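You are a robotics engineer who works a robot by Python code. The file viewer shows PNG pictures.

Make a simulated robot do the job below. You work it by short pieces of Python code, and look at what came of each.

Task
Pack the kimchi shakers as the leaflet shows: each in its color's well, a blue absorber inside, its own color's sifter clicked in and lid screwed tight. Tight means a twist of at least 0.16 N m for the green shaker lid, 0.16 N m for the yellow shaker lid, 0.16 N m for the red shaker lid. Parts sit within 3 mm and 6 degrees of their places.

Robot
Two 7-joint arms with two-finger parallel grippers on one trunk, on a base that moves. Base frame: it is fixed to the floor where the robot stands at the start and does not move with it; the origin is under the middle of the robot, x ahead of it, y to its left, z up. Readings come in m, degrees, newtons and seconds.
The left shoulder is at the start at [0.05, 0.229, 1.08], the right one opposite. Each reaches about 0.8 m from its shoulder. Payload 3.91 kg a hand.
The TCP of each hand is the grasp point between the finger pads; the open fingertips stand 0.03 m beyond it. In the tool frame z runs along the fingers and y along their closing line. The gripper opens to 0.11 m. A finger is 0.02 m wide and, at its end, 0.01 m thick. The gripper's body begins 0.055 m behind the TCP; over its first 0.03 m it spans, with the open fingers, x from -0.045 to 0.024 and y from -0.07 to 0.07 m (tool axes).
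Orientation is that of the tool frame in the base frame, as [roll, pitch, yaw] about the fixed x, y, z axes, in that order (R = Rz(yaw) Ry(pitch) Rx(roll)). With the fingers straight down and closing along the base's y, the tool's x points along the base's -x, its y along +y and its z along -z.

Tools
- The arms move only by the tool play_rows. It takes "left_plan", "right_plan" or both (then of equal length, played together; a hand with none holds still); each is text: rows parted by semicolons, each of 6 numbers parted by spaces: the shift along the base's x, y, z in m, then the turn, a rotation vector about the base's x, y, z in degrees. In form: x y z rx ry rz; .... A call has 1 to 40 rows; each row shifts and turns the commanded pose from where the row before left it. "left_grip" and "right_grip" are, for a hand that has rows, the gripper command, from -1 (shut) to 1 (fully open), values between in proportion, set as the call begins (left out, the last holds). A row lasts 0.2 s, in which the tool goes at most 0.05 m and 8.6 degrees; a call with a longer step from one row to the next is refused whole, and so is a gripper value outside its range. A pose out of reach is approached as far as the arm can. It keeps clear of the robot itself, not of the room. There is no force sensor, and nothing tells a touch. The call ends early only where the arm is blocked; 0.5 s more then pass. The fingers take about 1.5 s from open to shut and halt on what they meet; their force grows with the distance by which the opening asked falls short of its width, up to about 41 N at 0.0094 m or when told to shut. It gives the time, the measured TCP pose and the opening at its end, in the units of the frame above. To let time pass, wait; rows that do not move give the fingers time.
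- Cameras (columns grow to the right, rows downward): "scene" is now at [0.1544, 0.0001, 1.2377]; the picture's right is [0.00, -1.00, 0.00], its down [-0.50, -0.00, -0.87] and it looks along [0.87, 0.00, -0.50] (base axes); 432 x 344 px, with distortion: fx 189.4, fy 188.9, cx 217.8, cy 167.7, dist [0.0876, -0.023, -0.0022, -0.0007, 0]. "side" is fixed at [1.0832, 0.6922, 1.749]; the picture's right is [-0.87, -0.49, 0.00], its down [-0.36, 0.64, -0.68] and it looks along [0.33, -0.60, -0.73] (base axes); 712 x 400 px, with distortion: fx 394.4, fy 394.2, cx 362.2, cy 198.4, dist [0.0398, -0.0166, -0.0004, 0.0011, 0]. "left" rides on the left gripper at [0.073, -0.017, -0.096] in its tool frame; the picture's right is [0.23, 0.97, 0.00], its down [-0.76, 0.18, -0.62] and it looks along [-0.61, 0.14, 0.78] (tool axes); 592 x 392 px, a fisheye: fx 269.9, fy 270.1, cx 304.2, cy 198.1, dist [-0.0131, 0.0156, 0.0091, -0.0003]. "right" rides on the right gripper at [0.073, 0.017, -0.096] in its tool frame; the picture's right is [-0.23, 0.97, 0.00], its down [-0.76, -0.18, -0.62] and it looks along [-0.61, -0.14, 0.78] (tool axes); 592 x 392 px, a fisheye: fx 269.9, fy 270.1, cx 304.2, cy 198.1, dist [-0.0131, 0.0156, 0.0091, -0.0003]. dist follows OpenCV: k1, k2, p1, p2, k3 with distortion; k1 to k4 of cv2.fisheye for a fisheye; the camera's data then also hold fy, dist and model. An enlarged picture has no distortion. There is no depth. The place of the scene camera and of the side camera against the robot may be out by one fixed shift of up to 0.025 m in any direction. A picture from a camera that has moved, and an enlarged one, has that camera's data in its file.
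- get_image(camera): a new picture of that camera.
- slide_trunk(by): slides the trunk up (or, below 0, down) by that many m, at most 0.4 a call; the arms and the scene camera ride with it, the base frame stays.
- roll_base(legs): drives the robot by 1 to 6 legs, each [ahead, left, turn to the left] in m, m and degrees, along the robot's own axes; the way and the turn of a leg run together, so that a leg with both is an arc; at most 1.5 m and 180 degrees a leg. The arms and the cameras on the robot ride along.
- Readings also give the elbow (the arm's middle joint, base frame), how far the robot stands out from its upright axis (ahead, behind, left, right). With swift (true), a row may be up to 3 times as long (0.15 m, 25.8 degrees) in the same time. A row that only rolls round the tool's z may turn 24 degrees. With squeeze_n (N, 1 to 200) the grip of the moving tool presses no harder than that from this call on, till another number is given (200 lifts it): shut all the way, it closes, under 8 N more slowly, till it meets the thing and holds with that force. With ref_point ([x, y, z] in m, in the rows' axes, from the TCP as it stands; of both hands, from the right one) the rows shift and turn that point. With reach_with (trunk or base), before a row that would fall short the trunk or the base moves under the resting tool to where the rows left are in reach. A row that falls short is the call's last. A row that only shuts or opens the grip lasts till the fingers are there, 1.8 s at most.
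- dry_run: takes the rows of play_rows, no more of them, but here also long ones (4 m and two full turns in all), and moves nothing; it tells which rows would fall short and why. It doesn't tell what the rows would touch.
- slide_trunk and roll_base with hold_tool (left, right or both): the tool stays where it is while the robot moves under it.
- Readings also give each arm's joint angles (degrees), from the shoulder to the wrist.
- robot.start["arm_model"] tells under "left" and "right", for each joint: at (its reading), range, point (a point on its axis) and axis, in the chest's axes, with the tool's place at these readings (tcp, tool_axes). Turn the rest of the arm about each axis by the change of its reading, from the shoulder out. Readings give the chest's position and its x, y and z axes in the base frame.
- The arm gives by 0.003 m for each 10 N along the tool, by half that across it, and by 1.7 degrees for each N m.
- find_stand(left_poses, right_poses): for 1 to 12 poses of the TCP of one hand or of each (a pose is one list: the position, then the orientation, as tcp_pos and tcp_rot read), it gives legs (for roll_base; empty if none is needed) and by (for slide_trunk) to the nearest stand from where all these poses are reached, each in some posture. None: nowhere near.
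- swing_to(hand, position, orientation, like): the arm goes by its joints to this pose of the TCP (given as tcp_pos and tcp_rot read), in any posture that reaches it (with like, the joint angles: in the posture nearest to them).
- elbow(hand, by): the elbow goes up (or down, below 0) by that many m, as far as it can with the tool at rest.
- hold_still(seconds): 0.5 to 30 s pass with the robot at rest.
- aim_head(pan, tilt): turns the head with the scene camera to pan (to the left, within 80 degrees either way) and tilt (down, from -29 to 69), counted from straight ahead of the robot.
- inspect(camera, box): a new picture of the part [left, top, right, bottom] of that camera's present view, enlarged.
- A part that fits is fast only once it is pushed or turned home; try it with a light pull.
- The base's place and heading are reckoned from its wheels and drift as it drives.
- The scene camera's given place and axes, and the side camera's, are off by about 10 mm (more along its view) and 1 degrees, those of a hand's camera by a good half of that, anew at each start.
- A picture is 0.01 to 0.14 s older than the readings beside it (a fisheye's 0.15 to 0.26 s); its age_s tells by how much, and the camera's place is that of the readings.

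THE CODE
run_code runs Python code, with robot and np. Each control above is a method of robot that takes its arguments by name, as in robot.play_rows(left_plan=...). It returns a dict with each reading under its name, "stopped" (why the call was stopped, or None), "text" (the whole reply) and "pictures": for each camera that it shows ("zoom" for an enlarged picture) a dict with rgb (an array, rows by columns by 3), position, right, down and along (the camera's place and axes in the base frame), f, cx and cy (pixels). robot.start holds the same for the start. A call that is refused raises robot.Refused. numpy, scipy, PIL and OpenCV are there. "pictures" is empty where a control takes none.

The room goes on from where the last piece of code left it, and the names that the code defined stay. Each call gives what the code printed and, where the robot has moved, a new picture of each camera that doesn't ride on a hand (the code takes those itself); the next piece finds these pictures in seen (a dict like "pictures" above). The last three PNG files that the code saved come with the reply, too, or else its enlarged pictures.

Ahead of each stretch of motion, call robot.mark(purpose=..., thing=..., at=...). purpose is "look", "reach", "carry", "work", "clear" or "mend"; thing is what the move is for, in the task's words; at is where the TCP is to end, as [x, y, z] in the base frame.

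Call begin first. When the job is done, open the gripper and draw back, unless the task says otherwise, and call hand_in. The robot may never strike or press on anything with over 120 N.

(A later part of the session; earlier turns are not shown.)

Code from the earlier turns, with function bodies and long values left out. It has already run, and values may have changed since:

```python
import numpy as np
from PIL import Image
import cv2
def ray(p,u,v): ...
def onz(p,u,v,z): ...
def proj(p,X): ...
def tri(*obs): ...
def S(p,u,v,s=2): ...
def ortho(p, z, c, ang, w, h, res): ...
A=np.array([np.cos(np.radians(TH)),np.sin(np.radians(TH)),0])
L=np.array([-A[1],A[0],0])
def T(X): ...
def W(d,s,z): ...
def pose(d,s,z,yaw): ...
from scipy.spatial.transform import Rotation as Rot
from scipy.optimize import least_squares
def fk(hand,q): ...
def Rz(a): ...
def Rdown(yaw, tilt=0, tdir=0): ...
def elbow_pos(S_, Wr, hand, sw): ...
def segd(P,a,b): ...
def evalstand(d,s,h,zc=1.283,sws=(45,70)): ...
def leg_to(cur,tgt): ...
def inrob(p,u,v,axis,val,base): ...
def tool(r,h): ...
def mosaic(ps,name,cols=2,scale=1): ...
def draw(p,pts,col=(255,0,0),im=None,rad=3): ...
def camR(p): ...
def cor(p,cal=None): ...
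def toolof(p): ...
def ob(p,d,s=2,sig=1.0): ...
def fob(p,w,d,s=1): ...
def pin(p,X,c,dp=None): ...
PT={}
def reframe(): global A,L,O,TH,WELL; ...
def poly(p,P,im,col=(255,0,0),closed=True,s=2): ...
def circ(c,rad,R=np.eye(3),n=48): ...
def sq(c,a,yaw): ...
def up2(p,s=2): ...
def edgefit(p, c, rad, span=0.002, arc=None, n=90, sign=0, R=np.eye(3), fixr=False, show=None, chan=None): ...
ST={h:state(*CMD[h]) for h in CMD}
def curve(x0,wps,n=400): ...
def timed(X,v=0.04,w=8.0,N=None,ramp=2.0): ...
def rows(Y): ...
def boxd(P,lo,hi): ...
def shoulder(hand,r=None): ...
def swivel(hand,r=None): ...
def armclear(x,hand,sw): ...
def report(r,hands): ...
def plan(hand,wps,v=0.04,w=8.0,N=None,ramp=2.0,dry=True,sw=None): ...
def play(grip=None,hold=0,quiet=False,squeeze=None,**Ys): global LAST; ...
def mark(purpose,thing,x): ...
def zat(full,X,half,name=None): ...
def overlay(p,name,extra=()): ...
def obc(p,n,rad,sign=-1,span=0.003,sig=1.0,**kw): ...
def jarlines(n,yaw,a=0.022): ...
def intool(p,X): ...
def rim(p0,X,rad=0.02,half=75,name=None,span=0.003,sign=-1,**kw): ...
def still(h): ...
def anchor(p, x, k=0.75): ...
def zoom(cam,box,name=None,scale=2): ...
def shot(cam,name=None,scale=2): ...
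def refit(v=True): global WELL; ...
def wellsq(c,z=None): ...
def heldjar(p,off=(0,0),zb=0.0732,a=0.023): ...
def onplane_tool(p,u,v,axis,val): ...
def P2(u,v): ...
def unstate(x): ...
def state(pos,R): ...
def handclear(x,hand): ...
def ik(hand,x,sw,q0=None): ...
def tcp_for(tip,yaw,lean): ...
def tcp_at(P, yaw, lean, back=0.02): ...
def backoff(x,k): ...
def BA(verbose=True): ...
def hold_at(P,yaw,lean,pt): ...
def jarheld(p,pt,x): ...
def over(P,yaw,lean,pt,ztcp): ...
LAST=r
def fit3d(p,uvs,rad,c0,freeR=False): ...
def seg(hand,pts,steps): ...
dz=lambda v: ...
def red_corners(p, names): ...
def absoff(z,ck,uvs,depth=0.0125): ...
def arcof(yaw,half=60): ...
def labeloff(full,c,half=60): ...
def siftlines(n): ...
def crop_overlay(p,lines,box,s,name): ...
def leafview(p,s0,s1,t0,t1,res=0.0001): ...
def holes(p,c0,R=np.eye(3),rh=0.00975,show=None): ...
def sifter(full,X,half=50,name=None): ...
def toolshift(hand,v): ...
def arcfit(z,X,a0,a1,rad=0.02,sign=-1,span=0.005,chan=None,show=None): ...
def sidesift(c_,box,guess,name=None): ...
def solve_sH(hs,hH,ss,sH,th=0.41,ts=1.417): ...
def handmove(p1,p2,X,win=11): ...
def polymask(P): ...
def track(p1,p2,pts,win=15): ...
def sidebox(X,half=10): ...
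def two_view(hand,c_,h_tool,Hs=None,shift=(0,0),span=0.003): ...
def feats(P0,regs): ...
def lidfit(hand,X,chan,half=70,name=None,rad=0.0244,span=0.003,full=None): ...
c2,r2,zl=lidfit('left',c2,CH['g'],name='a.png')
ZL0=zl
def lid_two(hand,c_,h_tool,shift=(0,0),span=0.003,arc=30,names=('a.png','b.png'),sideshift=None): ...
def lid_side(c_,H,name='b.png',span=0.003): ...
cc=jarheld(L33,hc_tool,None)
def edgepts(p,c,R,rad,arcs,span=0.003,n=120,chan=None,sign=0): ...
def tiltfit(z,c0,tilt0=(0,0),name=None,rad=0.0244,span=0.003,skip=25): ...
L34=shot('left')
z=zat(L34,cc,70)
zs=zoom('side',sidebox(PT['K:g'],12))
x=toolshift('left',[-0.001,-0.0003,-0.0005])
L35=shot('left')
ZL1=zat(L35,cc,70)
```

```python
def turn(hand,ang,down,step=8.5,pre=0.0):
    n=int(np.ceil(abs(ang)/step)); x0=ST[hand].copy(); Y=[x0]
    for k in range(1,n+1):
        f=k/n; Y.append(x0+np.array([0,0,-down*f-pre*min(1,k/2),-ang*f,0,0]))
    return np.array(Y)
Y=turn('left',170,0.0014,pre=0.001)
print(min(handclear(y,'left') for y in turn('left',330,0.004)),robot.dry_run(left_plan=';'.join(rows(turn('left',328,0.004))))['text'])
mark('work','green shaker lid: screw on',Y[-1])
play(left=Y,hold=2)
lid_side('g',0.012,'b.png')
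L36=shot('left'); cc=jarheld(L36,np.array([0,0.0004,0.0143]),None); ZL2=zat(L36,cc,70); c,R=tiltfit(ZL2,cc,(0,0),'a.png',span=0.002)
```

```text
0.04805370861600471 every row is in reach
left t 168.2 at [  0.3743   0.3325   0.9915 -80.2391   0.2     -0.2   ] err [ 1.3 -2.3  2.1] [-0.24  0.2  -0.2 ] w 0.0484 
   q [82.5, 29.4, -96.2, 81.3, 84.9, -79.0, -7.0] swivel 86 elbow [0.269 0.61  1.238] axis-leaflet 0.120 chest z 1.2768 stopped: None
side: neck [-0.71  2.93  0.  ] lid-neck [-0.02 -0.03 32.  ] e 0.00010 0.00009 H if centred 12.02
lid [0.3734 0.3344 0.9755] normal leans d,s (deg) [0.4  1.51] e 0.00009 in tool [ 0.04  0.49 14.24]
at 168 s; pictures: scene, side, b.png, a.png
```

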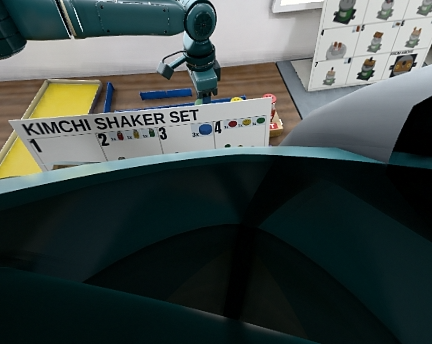

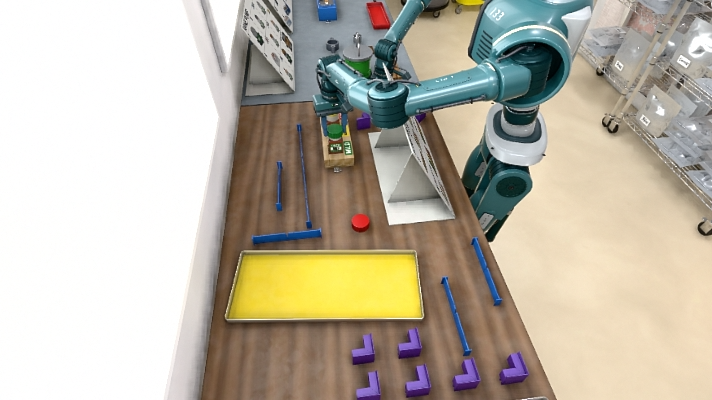

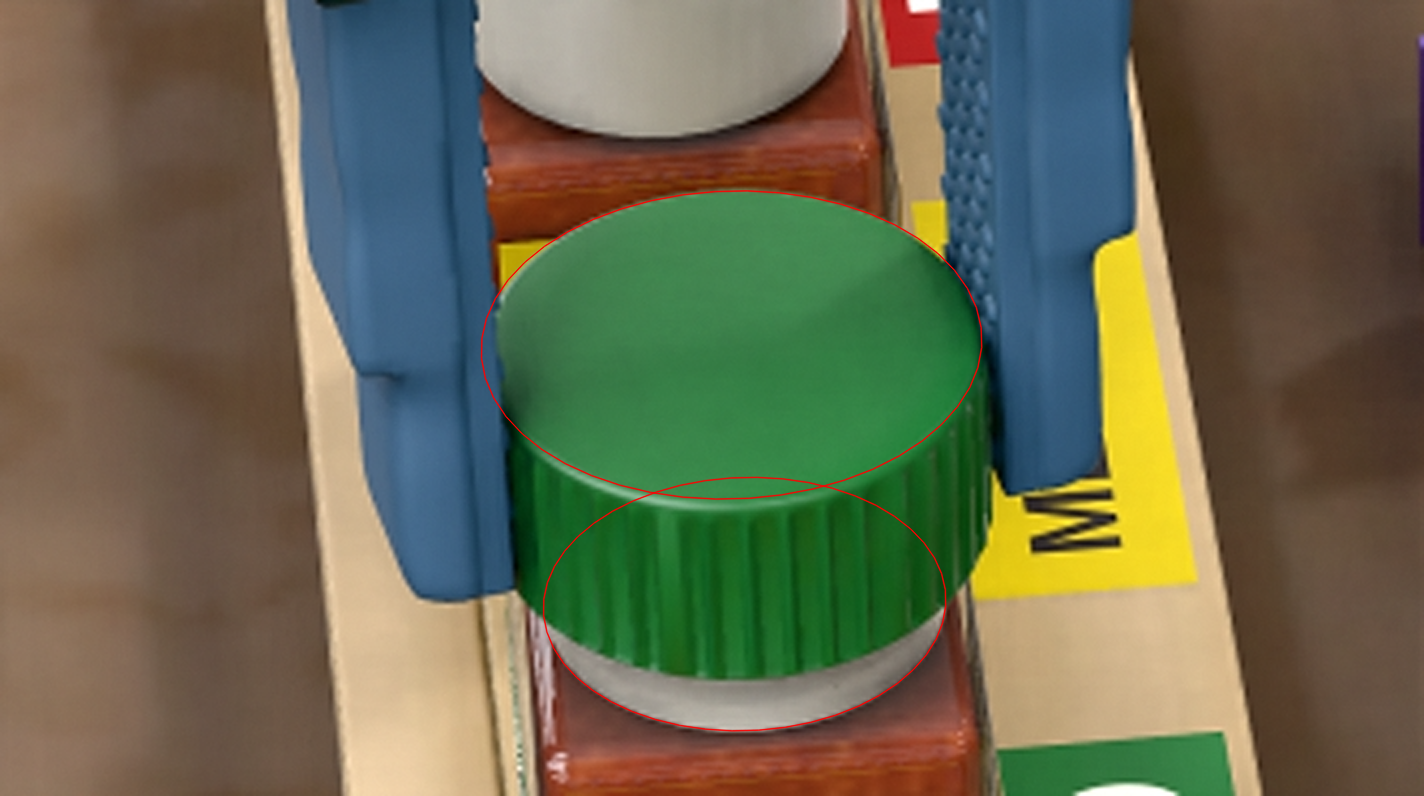

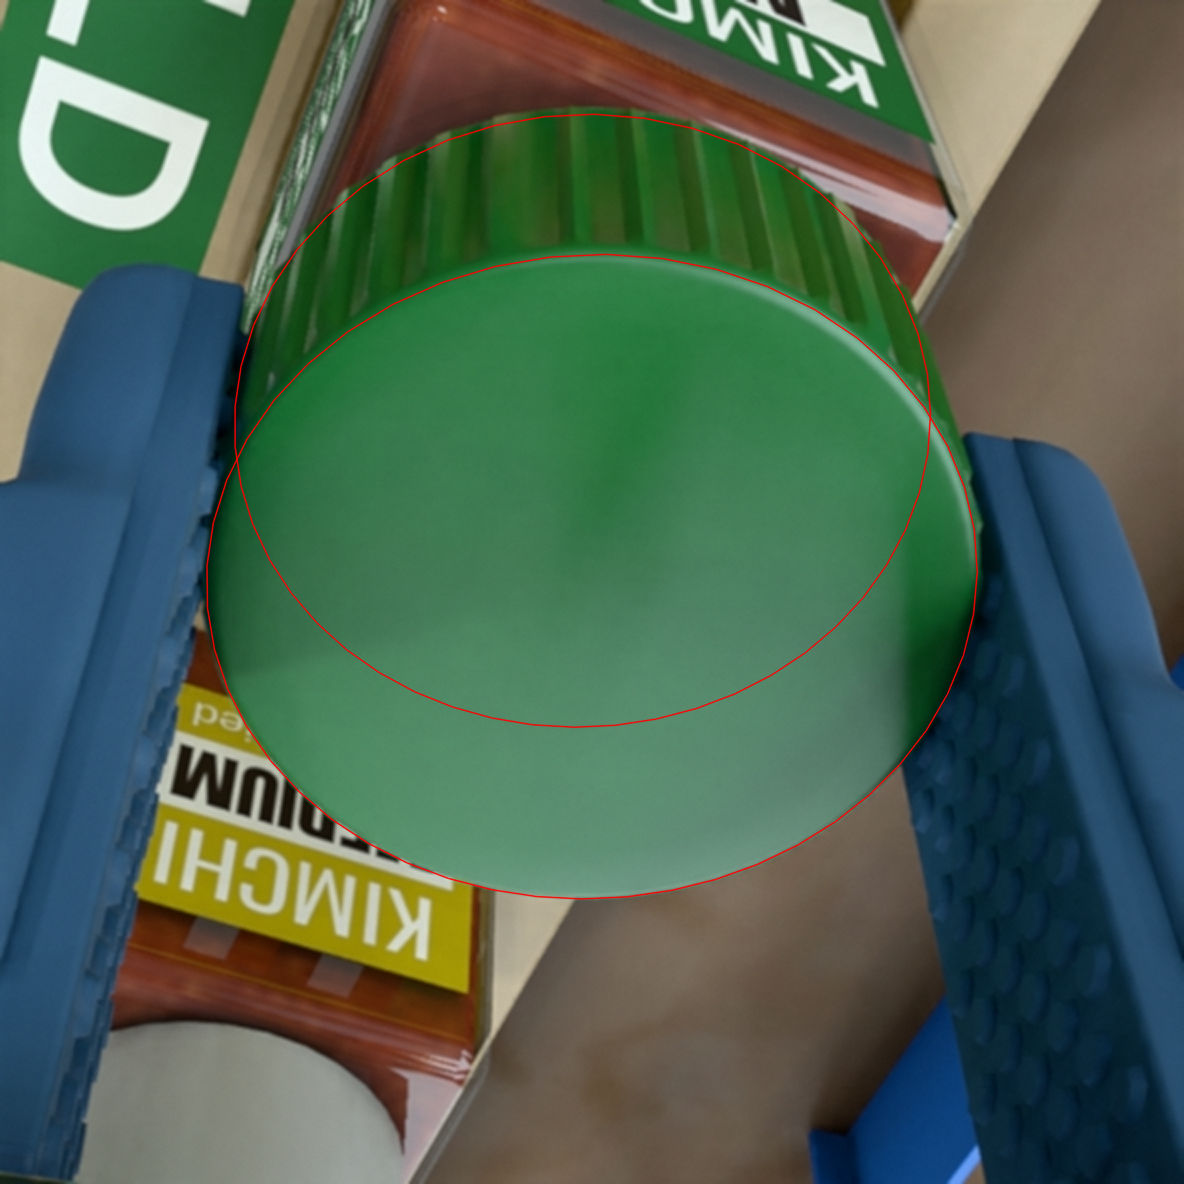

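```python
def xhat(yaw): return -np.array([np.cos(np.radians(yaw)),np.sin(np.radians(yaw))])
def turn2(hand,ang,down,corr=(0,0),e=0.0,step=8.5):
    n=int(np.ceil(abs(ang)/step)); x0=ST[hand].copy(); Y=[x0]
    for k in range(1,n+1):
        f=k/n; yaw=x0[3]-ang*f; d=np.array(corr)*min(1,k/4)-e*(xhat(yaw)-xhat(x0[3]))
        Y.append(x0+np.array([d[0],d[1],-down*f,-ang*f,0,0]))
    return np.array(Y)
def ribs(z,c,R=np.eye(3)):
    # brightness along the lid's near side, by angle in the tool frame
    q=cor(z); pp,RR=toolof(z); t=np.radians(np.arange(-60,40,0.25)); out=0
    for h in (0.006,0.009,0.012,0.015):
        D=np.stack([np.cos(t),np.sin(t),0*t],1)@RR.T; P=c-R[:,2]*h+0.0246*(D-np.outer(D@R[:,2],R[:,2])); uv=proj(q,P).astype(np.float32)
        out=out+cv2.remap(z['rgb'].astype(np.float32).mean(2),uv[None,:,0],uv[None,:,1],cv2.INTER_LINEAR)[0]
    out=out-cv2.GaussianBlur(out[None],(0,0),14)[0]; return t,out
def ribphase(z,c,R=np.eye(3),N=None):
    t,o=ribs(z,c,R); w=np.hanning(len(t)); 
    if N is None:
        Ns=np.arange(30,70); a=[abs(np.sum(o*w*np.exp(-1j*n*t))) for n in Ns]; print('ribs',Ns[np.argsort(a)[::-1][:4]]); N=Ns[np.argmax(a)]
    return [round(float((np.degrees(-np.angle(np.sum(o*w*np.exp(-1j*k*N*t))))/(k*N))%(360/N/k)),2) for k in (1,2)]
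print(ribphase(ZL2,c,R))
Y=turn2('left',110,0.0009,corr=(0.0002,-0.002),e=0.0008)
mark('work','green shaker lid: screw on',Y[-1])
play(left=Y,hold=2)
lid_side('g',0.011,'b.png')
L36=shot('left'); cc=jarheld(L36,np.array([0,0.0004,0.0143]),None); ZL3=zat(L36,cc,70); c,R=tiltfit(ZL3,cc,(0,0),'a.png',span=0.002); print(ribphase(ZL3,c,R))
```

```text
ribs [37 38 36 39]
[5.16, 3.94]
left t 171.3 at [  0.3717   0.3325   0.9896 170.1609  -0.1     -0.1   ] err [-0.6 -1.2  1.1] [ 0.16 -0.1  -0.1 ] w 0.0484 
   q [83.5, 29.0, -98.6, 81.2, 85.9, -77.4, -116.6] swivel 86 elbow [0.268 0.608 1.244] axis-leaflet 0.125 chest z 1.2811 stopped: None
side: neck [-0.1   1.59  0.  ] lid-neck [ 0.16  0.52 31.  ] e 0.00009 0.00018 H if centred 10.60
lid [0.3719 0.3331 0.9746] normal leans d,s (deg) [0.03 0.09] e 0.00004 in tool [ 0.14  0.37 14.07]
ribs [37 36 38 35]
[3.3, 3.15]
at 171 s; pictures: scene, side, b.png, a.png
```

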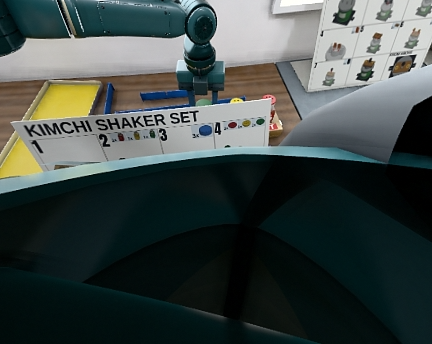

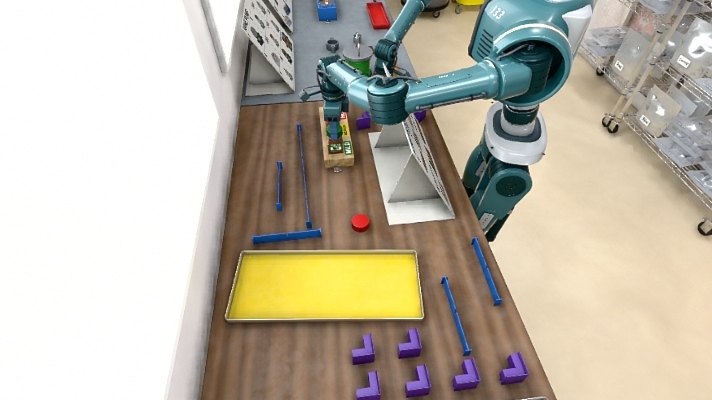

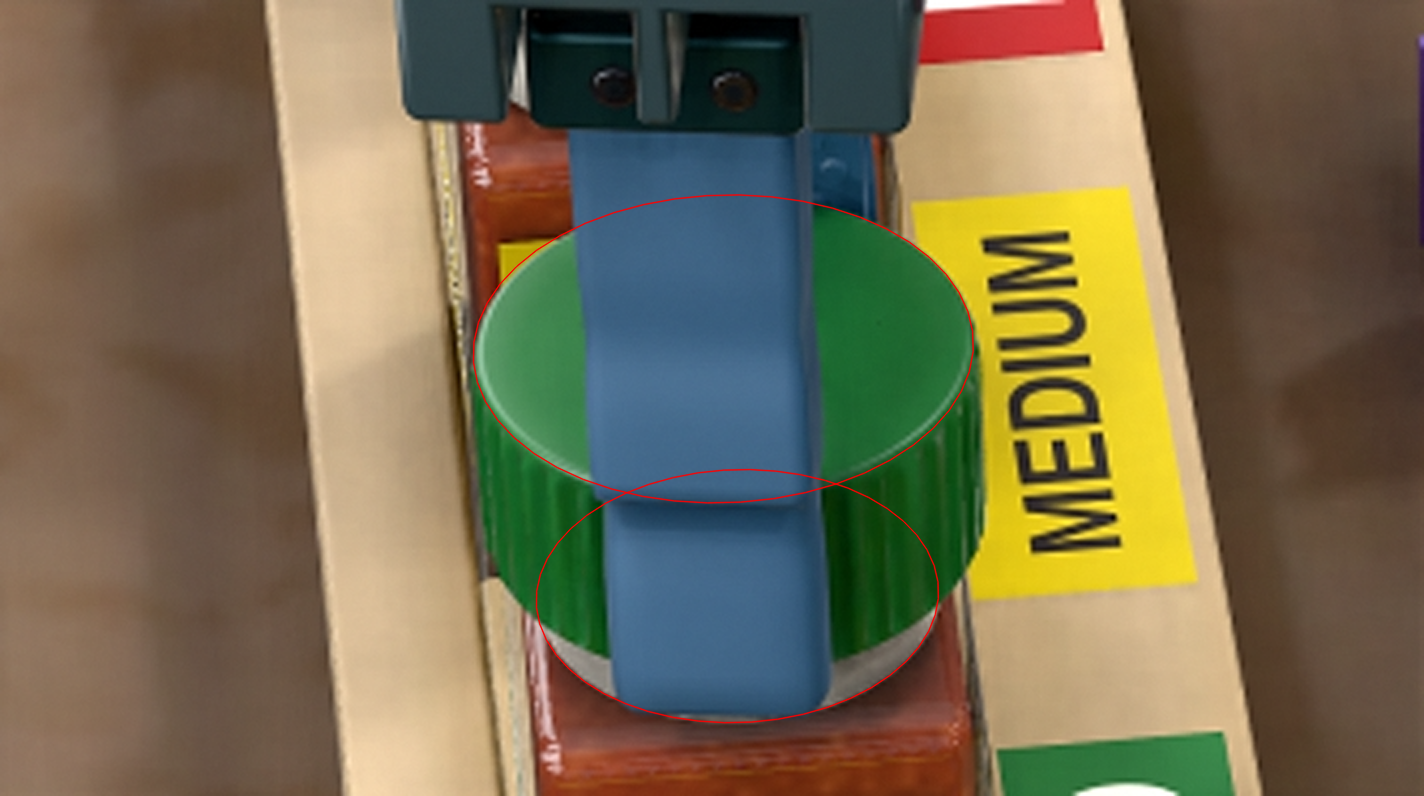

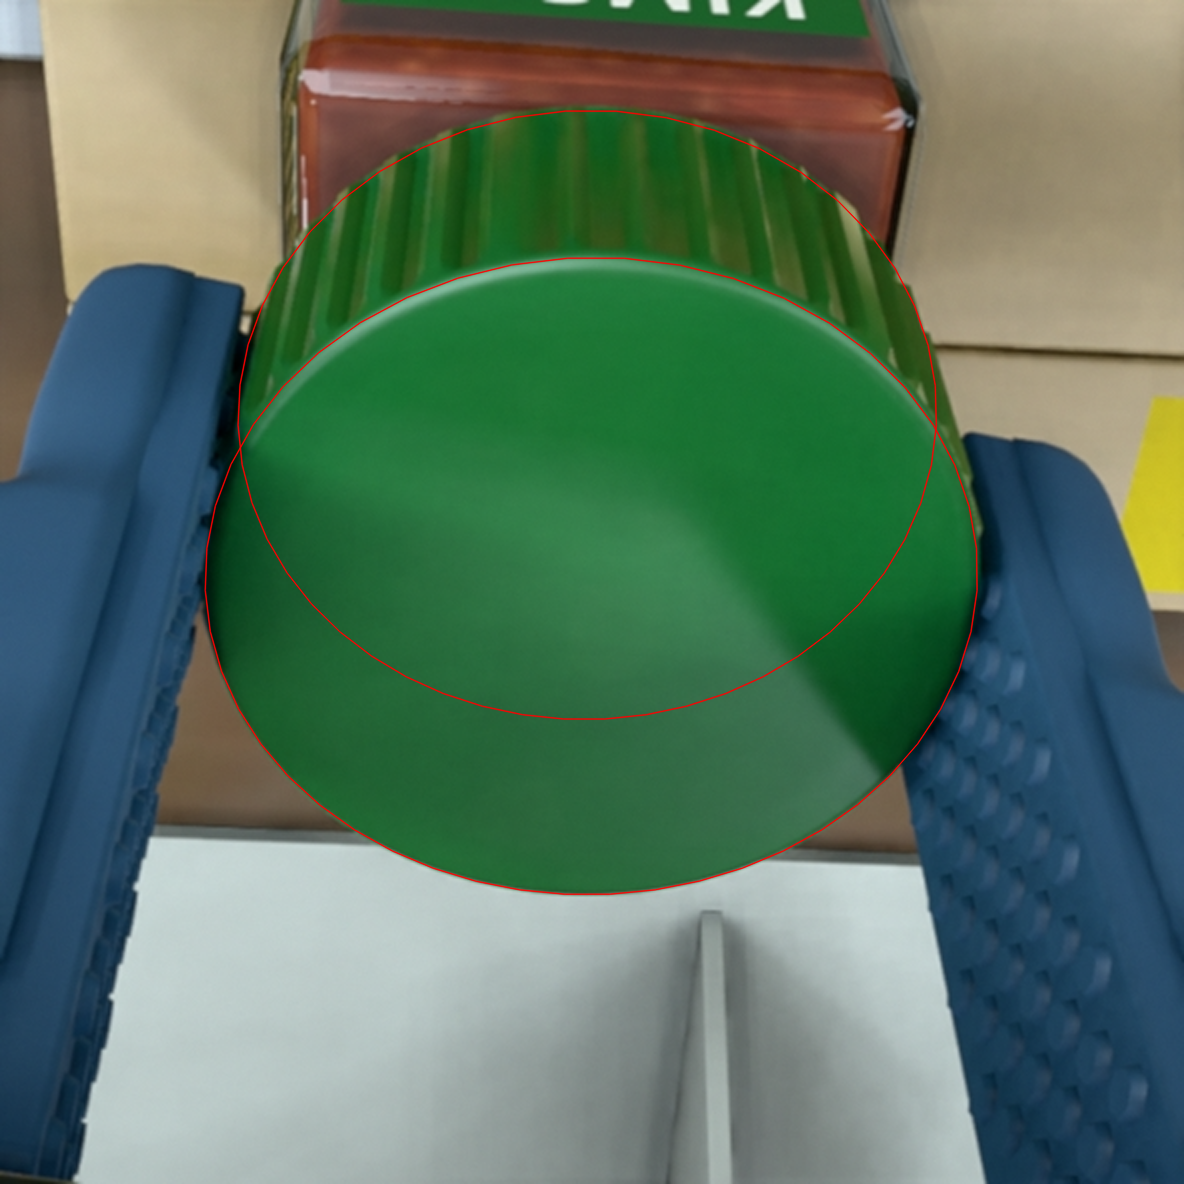

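```python
def ribstrip(z,c,R=np.eye(3)):
    q=cor(z); pp,RR=toolof(z); t=np.radians(np.arange(-75,55,0.125)); hs=np.linspace(-0.002,0.024,110)
    D=np.stack([np.cos(t),np.sin(t),0*t],1)@RR.T; D=D-np.outer(D@R[:,2],R[:,2]); P=c-R[:,2]*hs[:,None,None]+0.0247*D[None]; uv=proj(q,P.reshape(-1,3)).reshape(len(hs),len(t),2).astype(np.float32)
    im=cv2.remap(z['rgb'],uv[...,0],uv[...,1],cv2.INTER_CUBIC).astype(np.float32); m=np.percentile(im[20:90],99); return np.uint8(np.clip(im/m*240,0,255))
STR=[ribstrip(ZL3,c,R)]
Y=turn2('left',47,0.0004,corr=(0,-0.0004),e=0.0008)
mark('work','green shaker lid: screw on',Y[-1])
play(left=Y,hold=2)
lid_side('g',0.0105,'b.png')
L36=shot('left'); cc=jarheld(L36,np.array([0,0.0004,0.0143]),None); ZL4=zat(L36,cc,70); c,R=tiltfit(ZL4,cc,(0,0),'a.png',span=0.002)
STR.append(ribstrip(ZL4,c,R)); Image.fromarray(np.vstack(STR)).save('c.png')
```

```text
left t 173.0 at [  0.3744   0.3328   0.9895 123.0609  -0.1      0.    ] err [ 1.8 -1.   1.4] [ 0.06 -0.1   0.  ] w 0.0484 
   q [84.2, 29.1, -99.4, 81.2, 86.8, -77.1, -163.8] swivel 84 elbow [0.271 0.608 1.247] axis-leaflet 0.128 chest z 1.2778 stopped: None
side: neck [-0.32  1.52  0.  ] lid-neck [-0.08  0.88 30.5 ] e 0.00010 0.00008 H if centred 9.82
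lid [0.3722 0.3335 0.9743] normal leans d,s (deg) [-0.62 -0.07] e 0.00004 in tool [ 0.28  0.39 13.87]
at 173 s; pictures: scene, side, b.png, a.png, c.png
```

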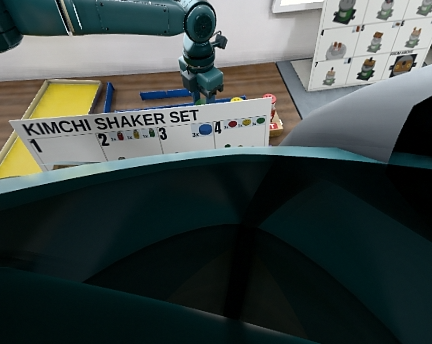

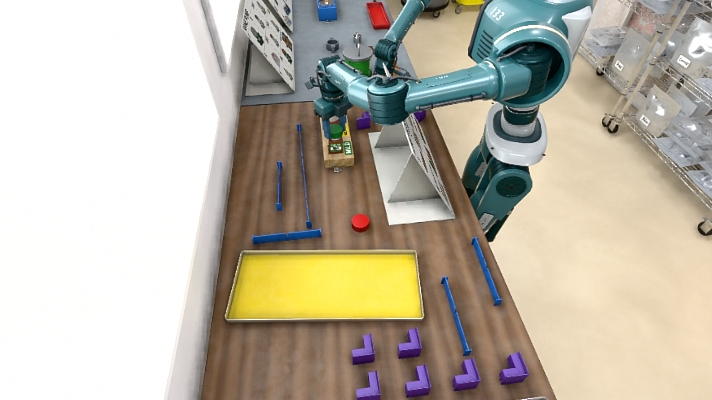

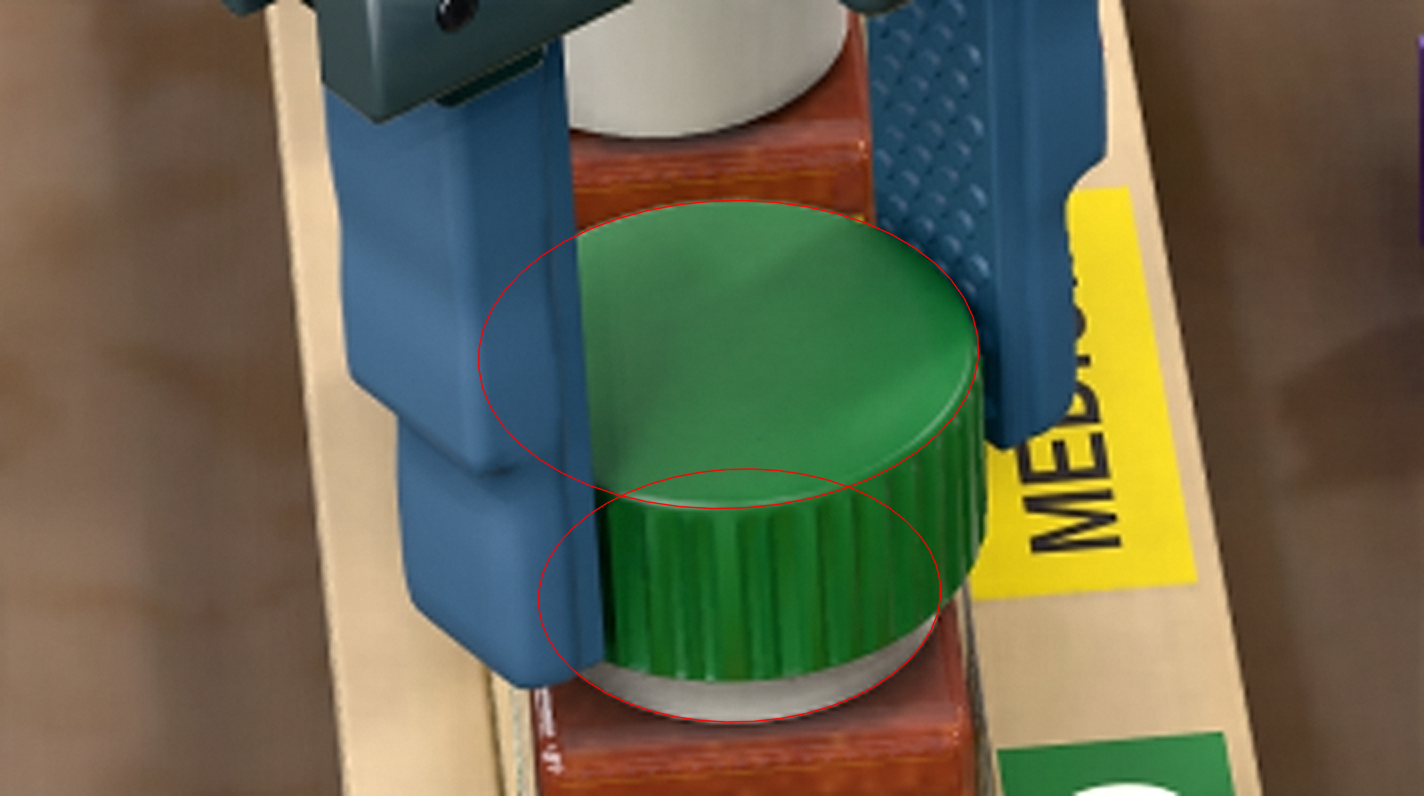

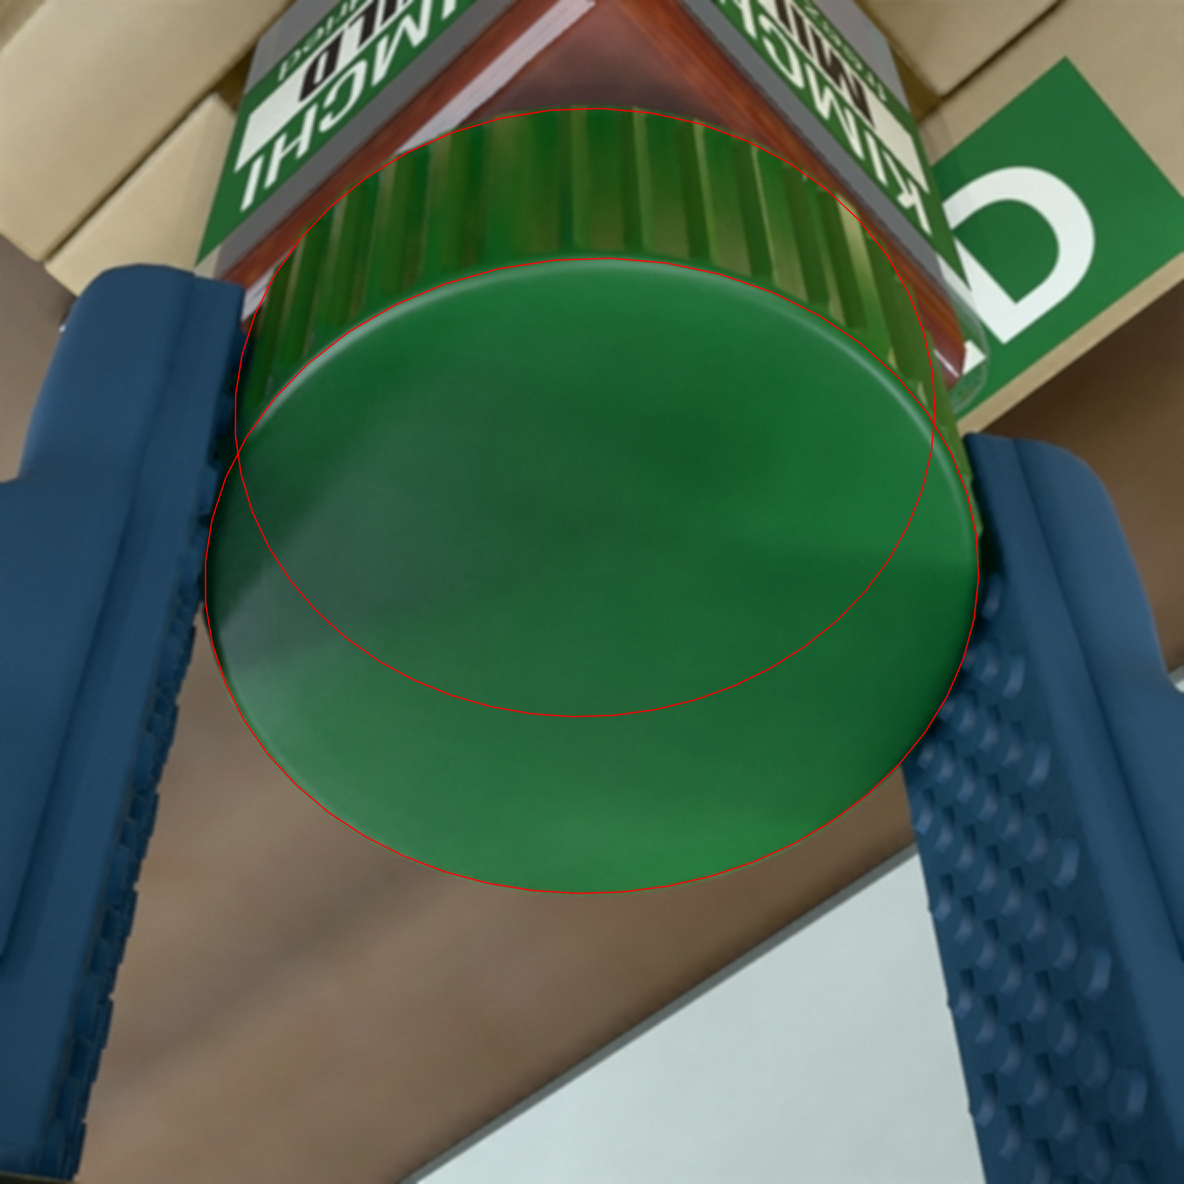

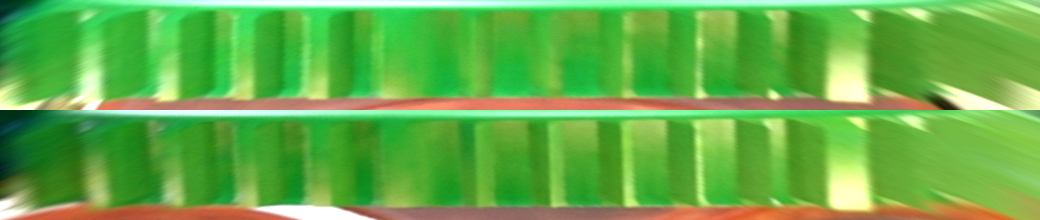

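```python
x=toolshift('left',[0.0009,0,0])+np.array([0,-0.0003,0,0,0,0]); xb=x+np.array([0,0,0,320,0,0])
mark('reach','green shaker lid: new grip for the next turn',xb)
play(left=still('left'),grip=0.060,quiet=True)
Y=seg('left',[x+np.array([0,0,0,8,0,0]),x+np.array([0,0,0,24,0,0]),xb-np.array([0,0,0,22,0,0]),xb-np.array([0,0,0,7,0,0]),xb],[1,1,12,1,1])
play(left=Y,hold=2)
lid_side('g',0.0098,'b.png')
L36=shot('left'); cc=jarheld(L36,np.array([-0.0008,0.0004,0.014]),None); ZL5=zat(L36,cc,70); c,R=tiltfit(ZL5,cc,(0,0),'a.png',span=0.003)
```

```text
left t 177.4 at [ 0.3733  0.3315  0.9867 83.0609  0.1     0.    ] err [ 0.2 -1.3 -1.4] [0.06 0.1  0.  ] w 0.0605 
   q [78.4, 29.1, -90.8, 80.6, 80.8, -82.1, 155.6] swivel 92 elbow [0.267 0.607 1.222] axis-leaflet 0.106 chest z 1.2794 stopped: None
side: neck [-0.28  1.35  0.  ] lid-neck [-0.14 -0.03 29.8 ] e 0.00006 0.00010 H if centred 9.82
lid [0.373  0.3345 0.9743] normal leans d,s (deg) [0.65 0.07] e 0.00006 in tool [-1.5   0.18 13.13]
at 177 s; pictures: scene, side, b.png, a.png
```

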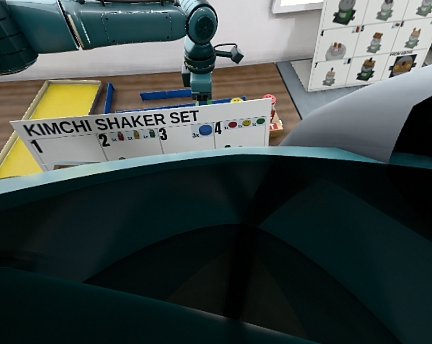

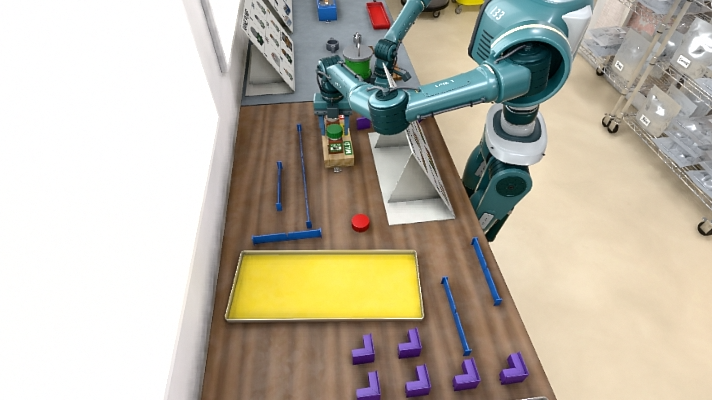

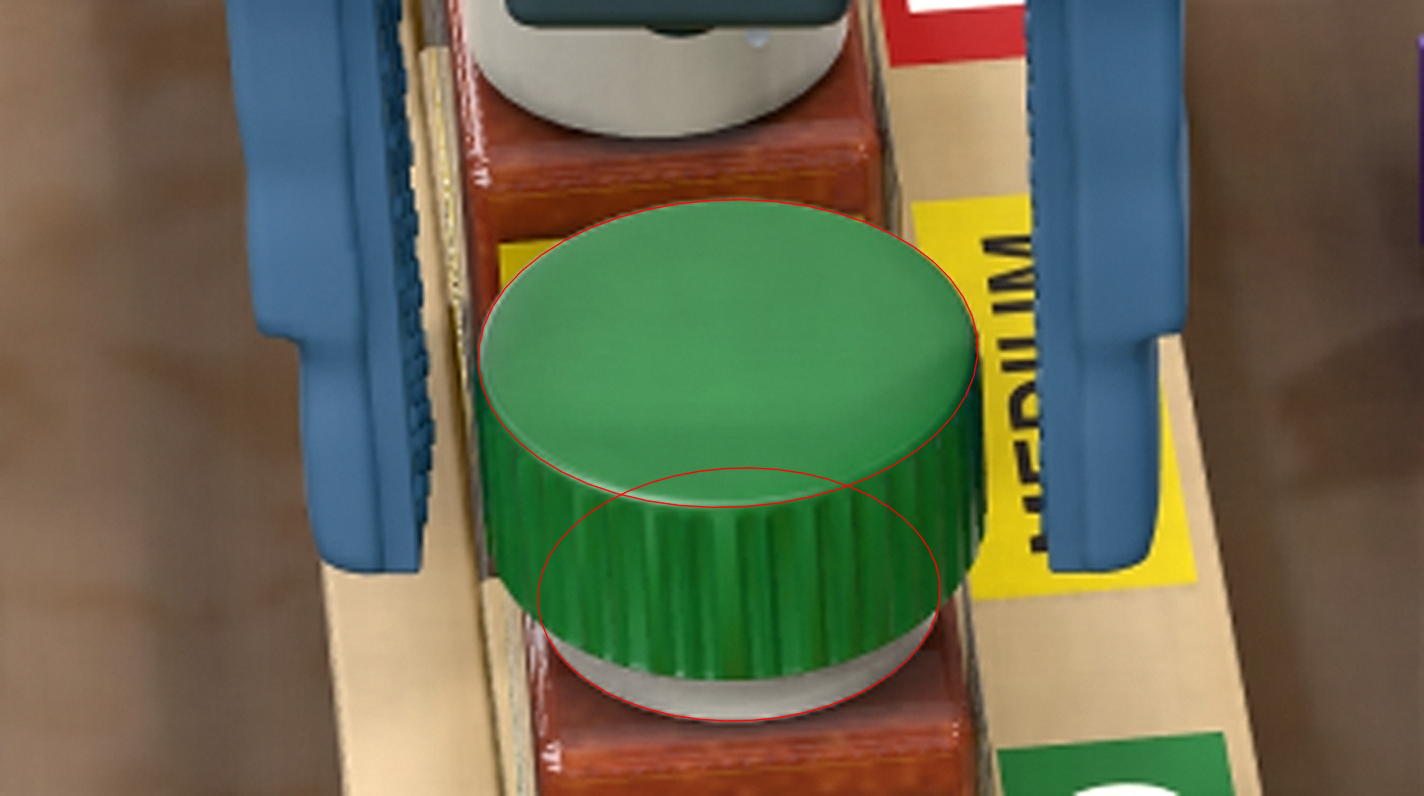

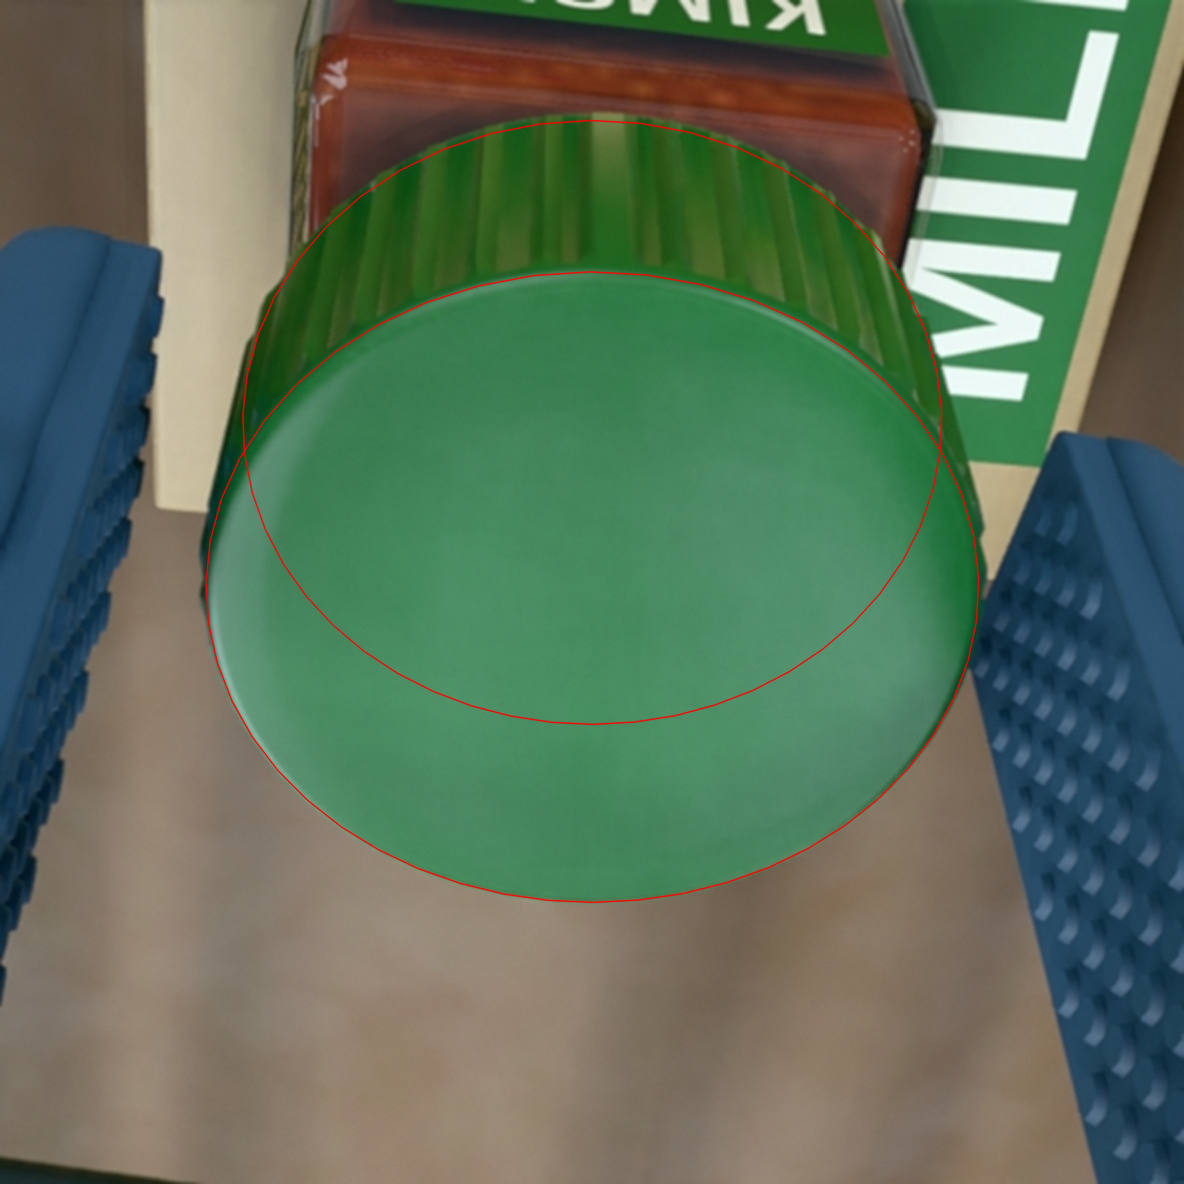

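```python
def lidlook(hand,c_,ht,H,names=('a.png','b.png','c.png')):
    F=shot(hand); cc=jarheld(F,np.array(ht),None); Z=zat(F,cc,70); c,R=tiltfit(Z,cc,(0,0),names[0],span=0.002)
    STR.append(ribstrip(Z,c,R)); Image.fromarray(np.vstack(STR)).save(names[2]); return lid_side(c_,H,names[1])
mark('work','green shaker lid: screw tight',ST['left']+dz(-0.002))
play(left=still('left'),grip=0,squeeze=11,hold=1)
STR=[]; ht=[-0.0009,0.0004,0.0134]; lidlook('left','g',ht,0.0098)
play(left=turn2('left',101,0.0013,corr=(0,-0.0003)),hold=2)
lidlook('left','g',ht,0.0087)
```

```text
left t 179.0 at [ 0.3735  0.3314  0.9868 83.0609  0.1     0.    ] err [ 0.4 -1.4 -1.3] [0.06 0.1  0.  ] w 0.0479 
   q [78.4, 29.1, -90.8, 80.6, 80.8, -82.1, 155.6] swivel 92 elbow [0.267 0.607 1.222] axis-leaflet 0.106 chest z 1.2795 stopped: None
lid [0.3729 0.3346 0.9742] normal leans d,s (deg) [0.77 0.11] e 0.00006 in tool [-1.55  0.3  13.3 ]
side: neck [-0.28  1.35  0.  ] lid-neck [-0.12 -0.06 29.8 ] e 0.00007 0.00009 H if centred 9.84
left t 181.9 at [  0.3744   0.3315   0.9868 -17.8391   0.2      0.2   ] err [ 1.3 -1.   0. ] [0.16 0.2  0.2 ] w 0.0479 
   q [80.8, 29.0, -94.8, 80.6, 83.4, -79.5, 54.9] swivel 90 elbow [0.268 0.606 1.228] axis-leaflet 0.111 chest z 1.2797 stopped: None
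lid [0.3745 0.3325 0.9737] normal leans d,s (deg) [-0.03  0.2 ] e 0.00006 in tool [-1.41  0.35 12.85]
side: neck [-0.19  1.06  0.  ] lid-neck [ 0.05 -0.55 28.7 ] e 0.00012 0.00017 H if centred 9.12
at 182 s; pictures: scene, side, a.png, c.png, b.png
```

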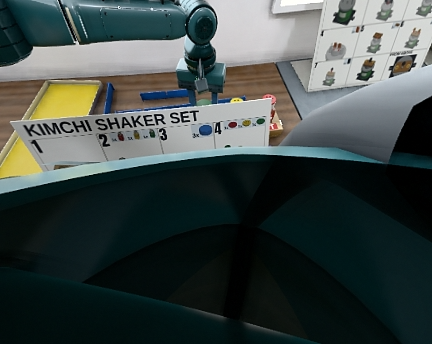

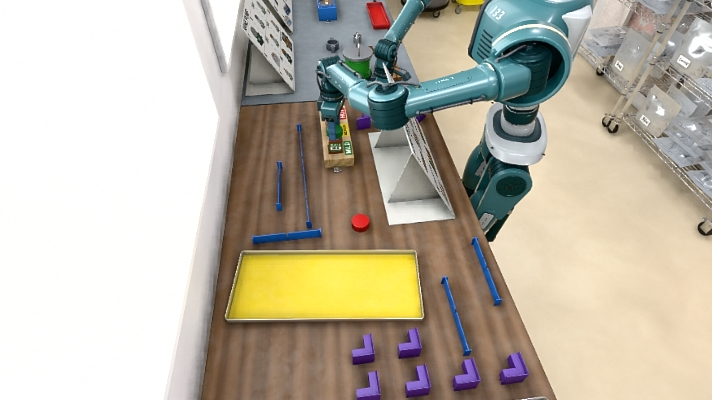

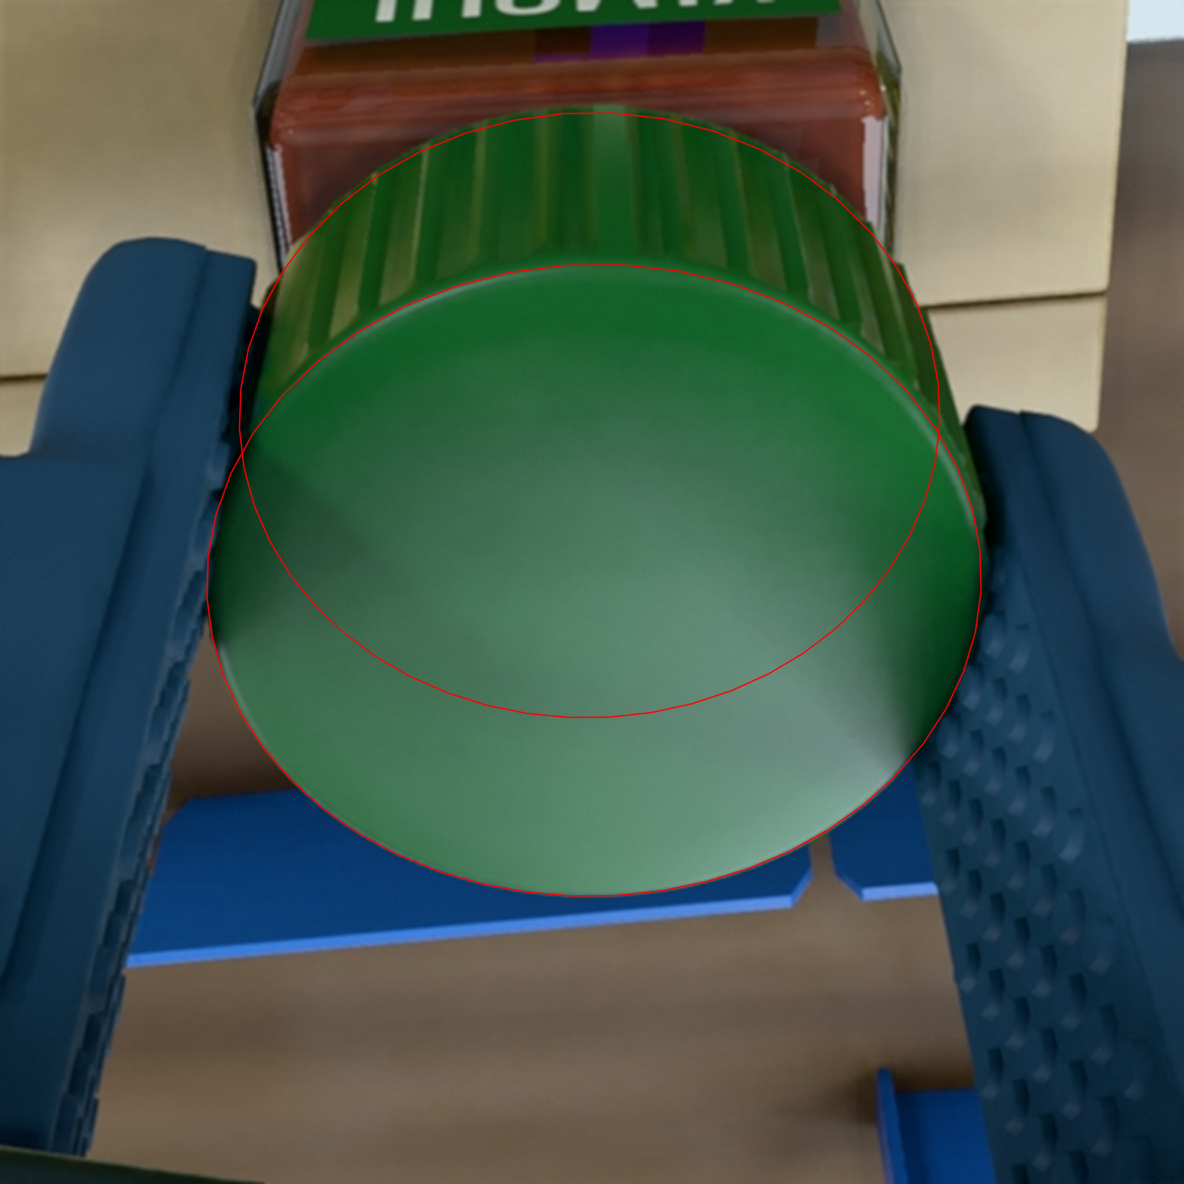

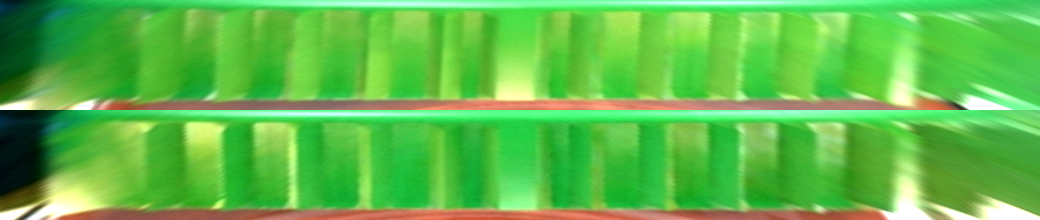

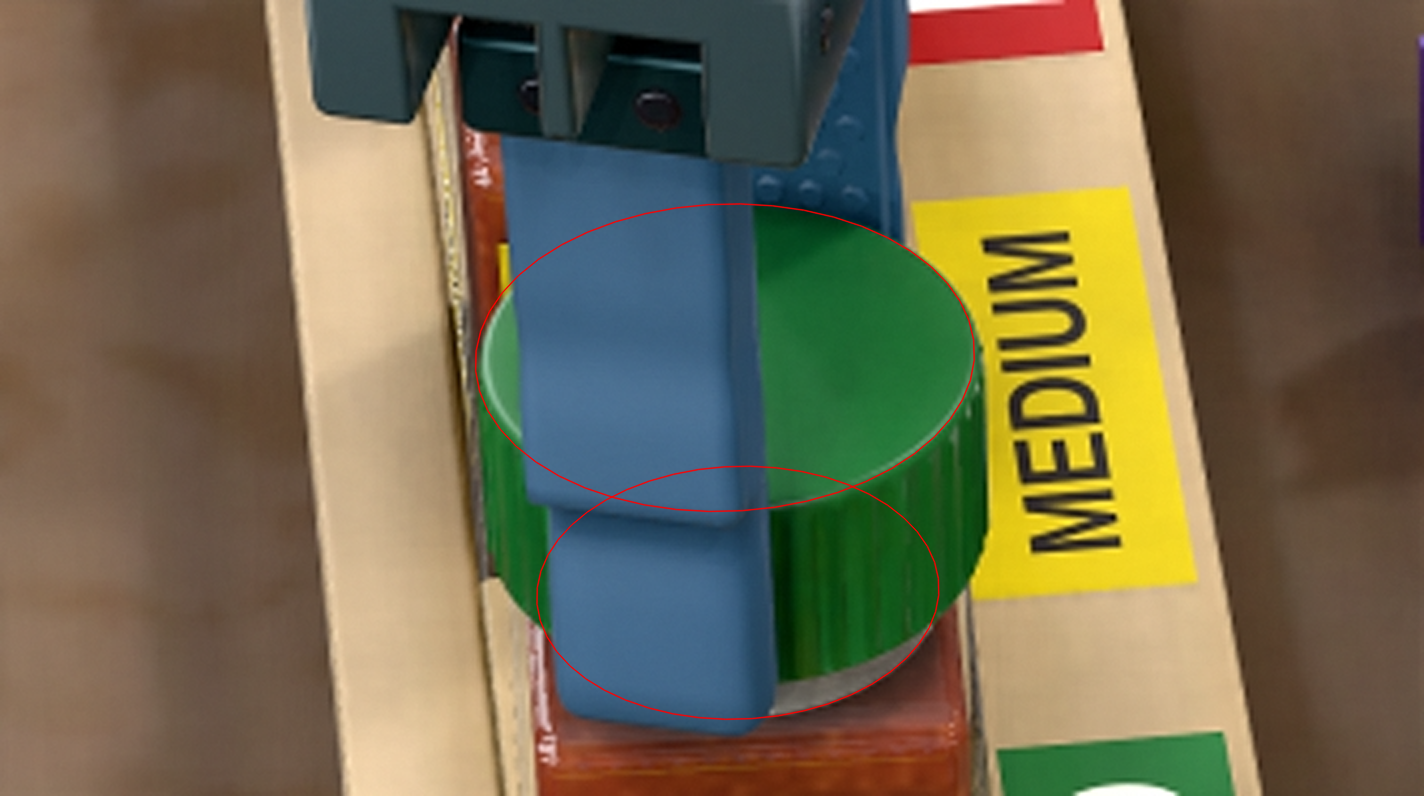

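```python
play(left=turn2('left',62,0.0007),hold=2)
lidlook('left','g',ht,0.0082)
```

```text
left t 184.0 at [  0.374    0.333    0.9846 -79.2391  -0.2     -0.2   ] err [ 0.9  0.5 -1.5] [ 0.76 -0.2  -0.2 ] w 0.0483 
   q [81.4, 28.6, -95.8, 80.3, 83.9, -79.2, -6.3] swivel 88 elbow [0.267 0.604 1.231] axis-leaflet 0.114 chest z 1.2796 stopped: None
lid [0.3742 0.3302 0.9722] normal leans d,s (deg) [0.35 0.96] e 0.00007 in tool [-2.15  0.44 13.46]
side: neck [0.11 0.64 0.  ] lid-neck [-0.09 -0.34 28.2 ] e 0.00007 0.00007 H if centred 8.46
at 184 s; pictures: scene, side, a.png, c.png, b.png
```

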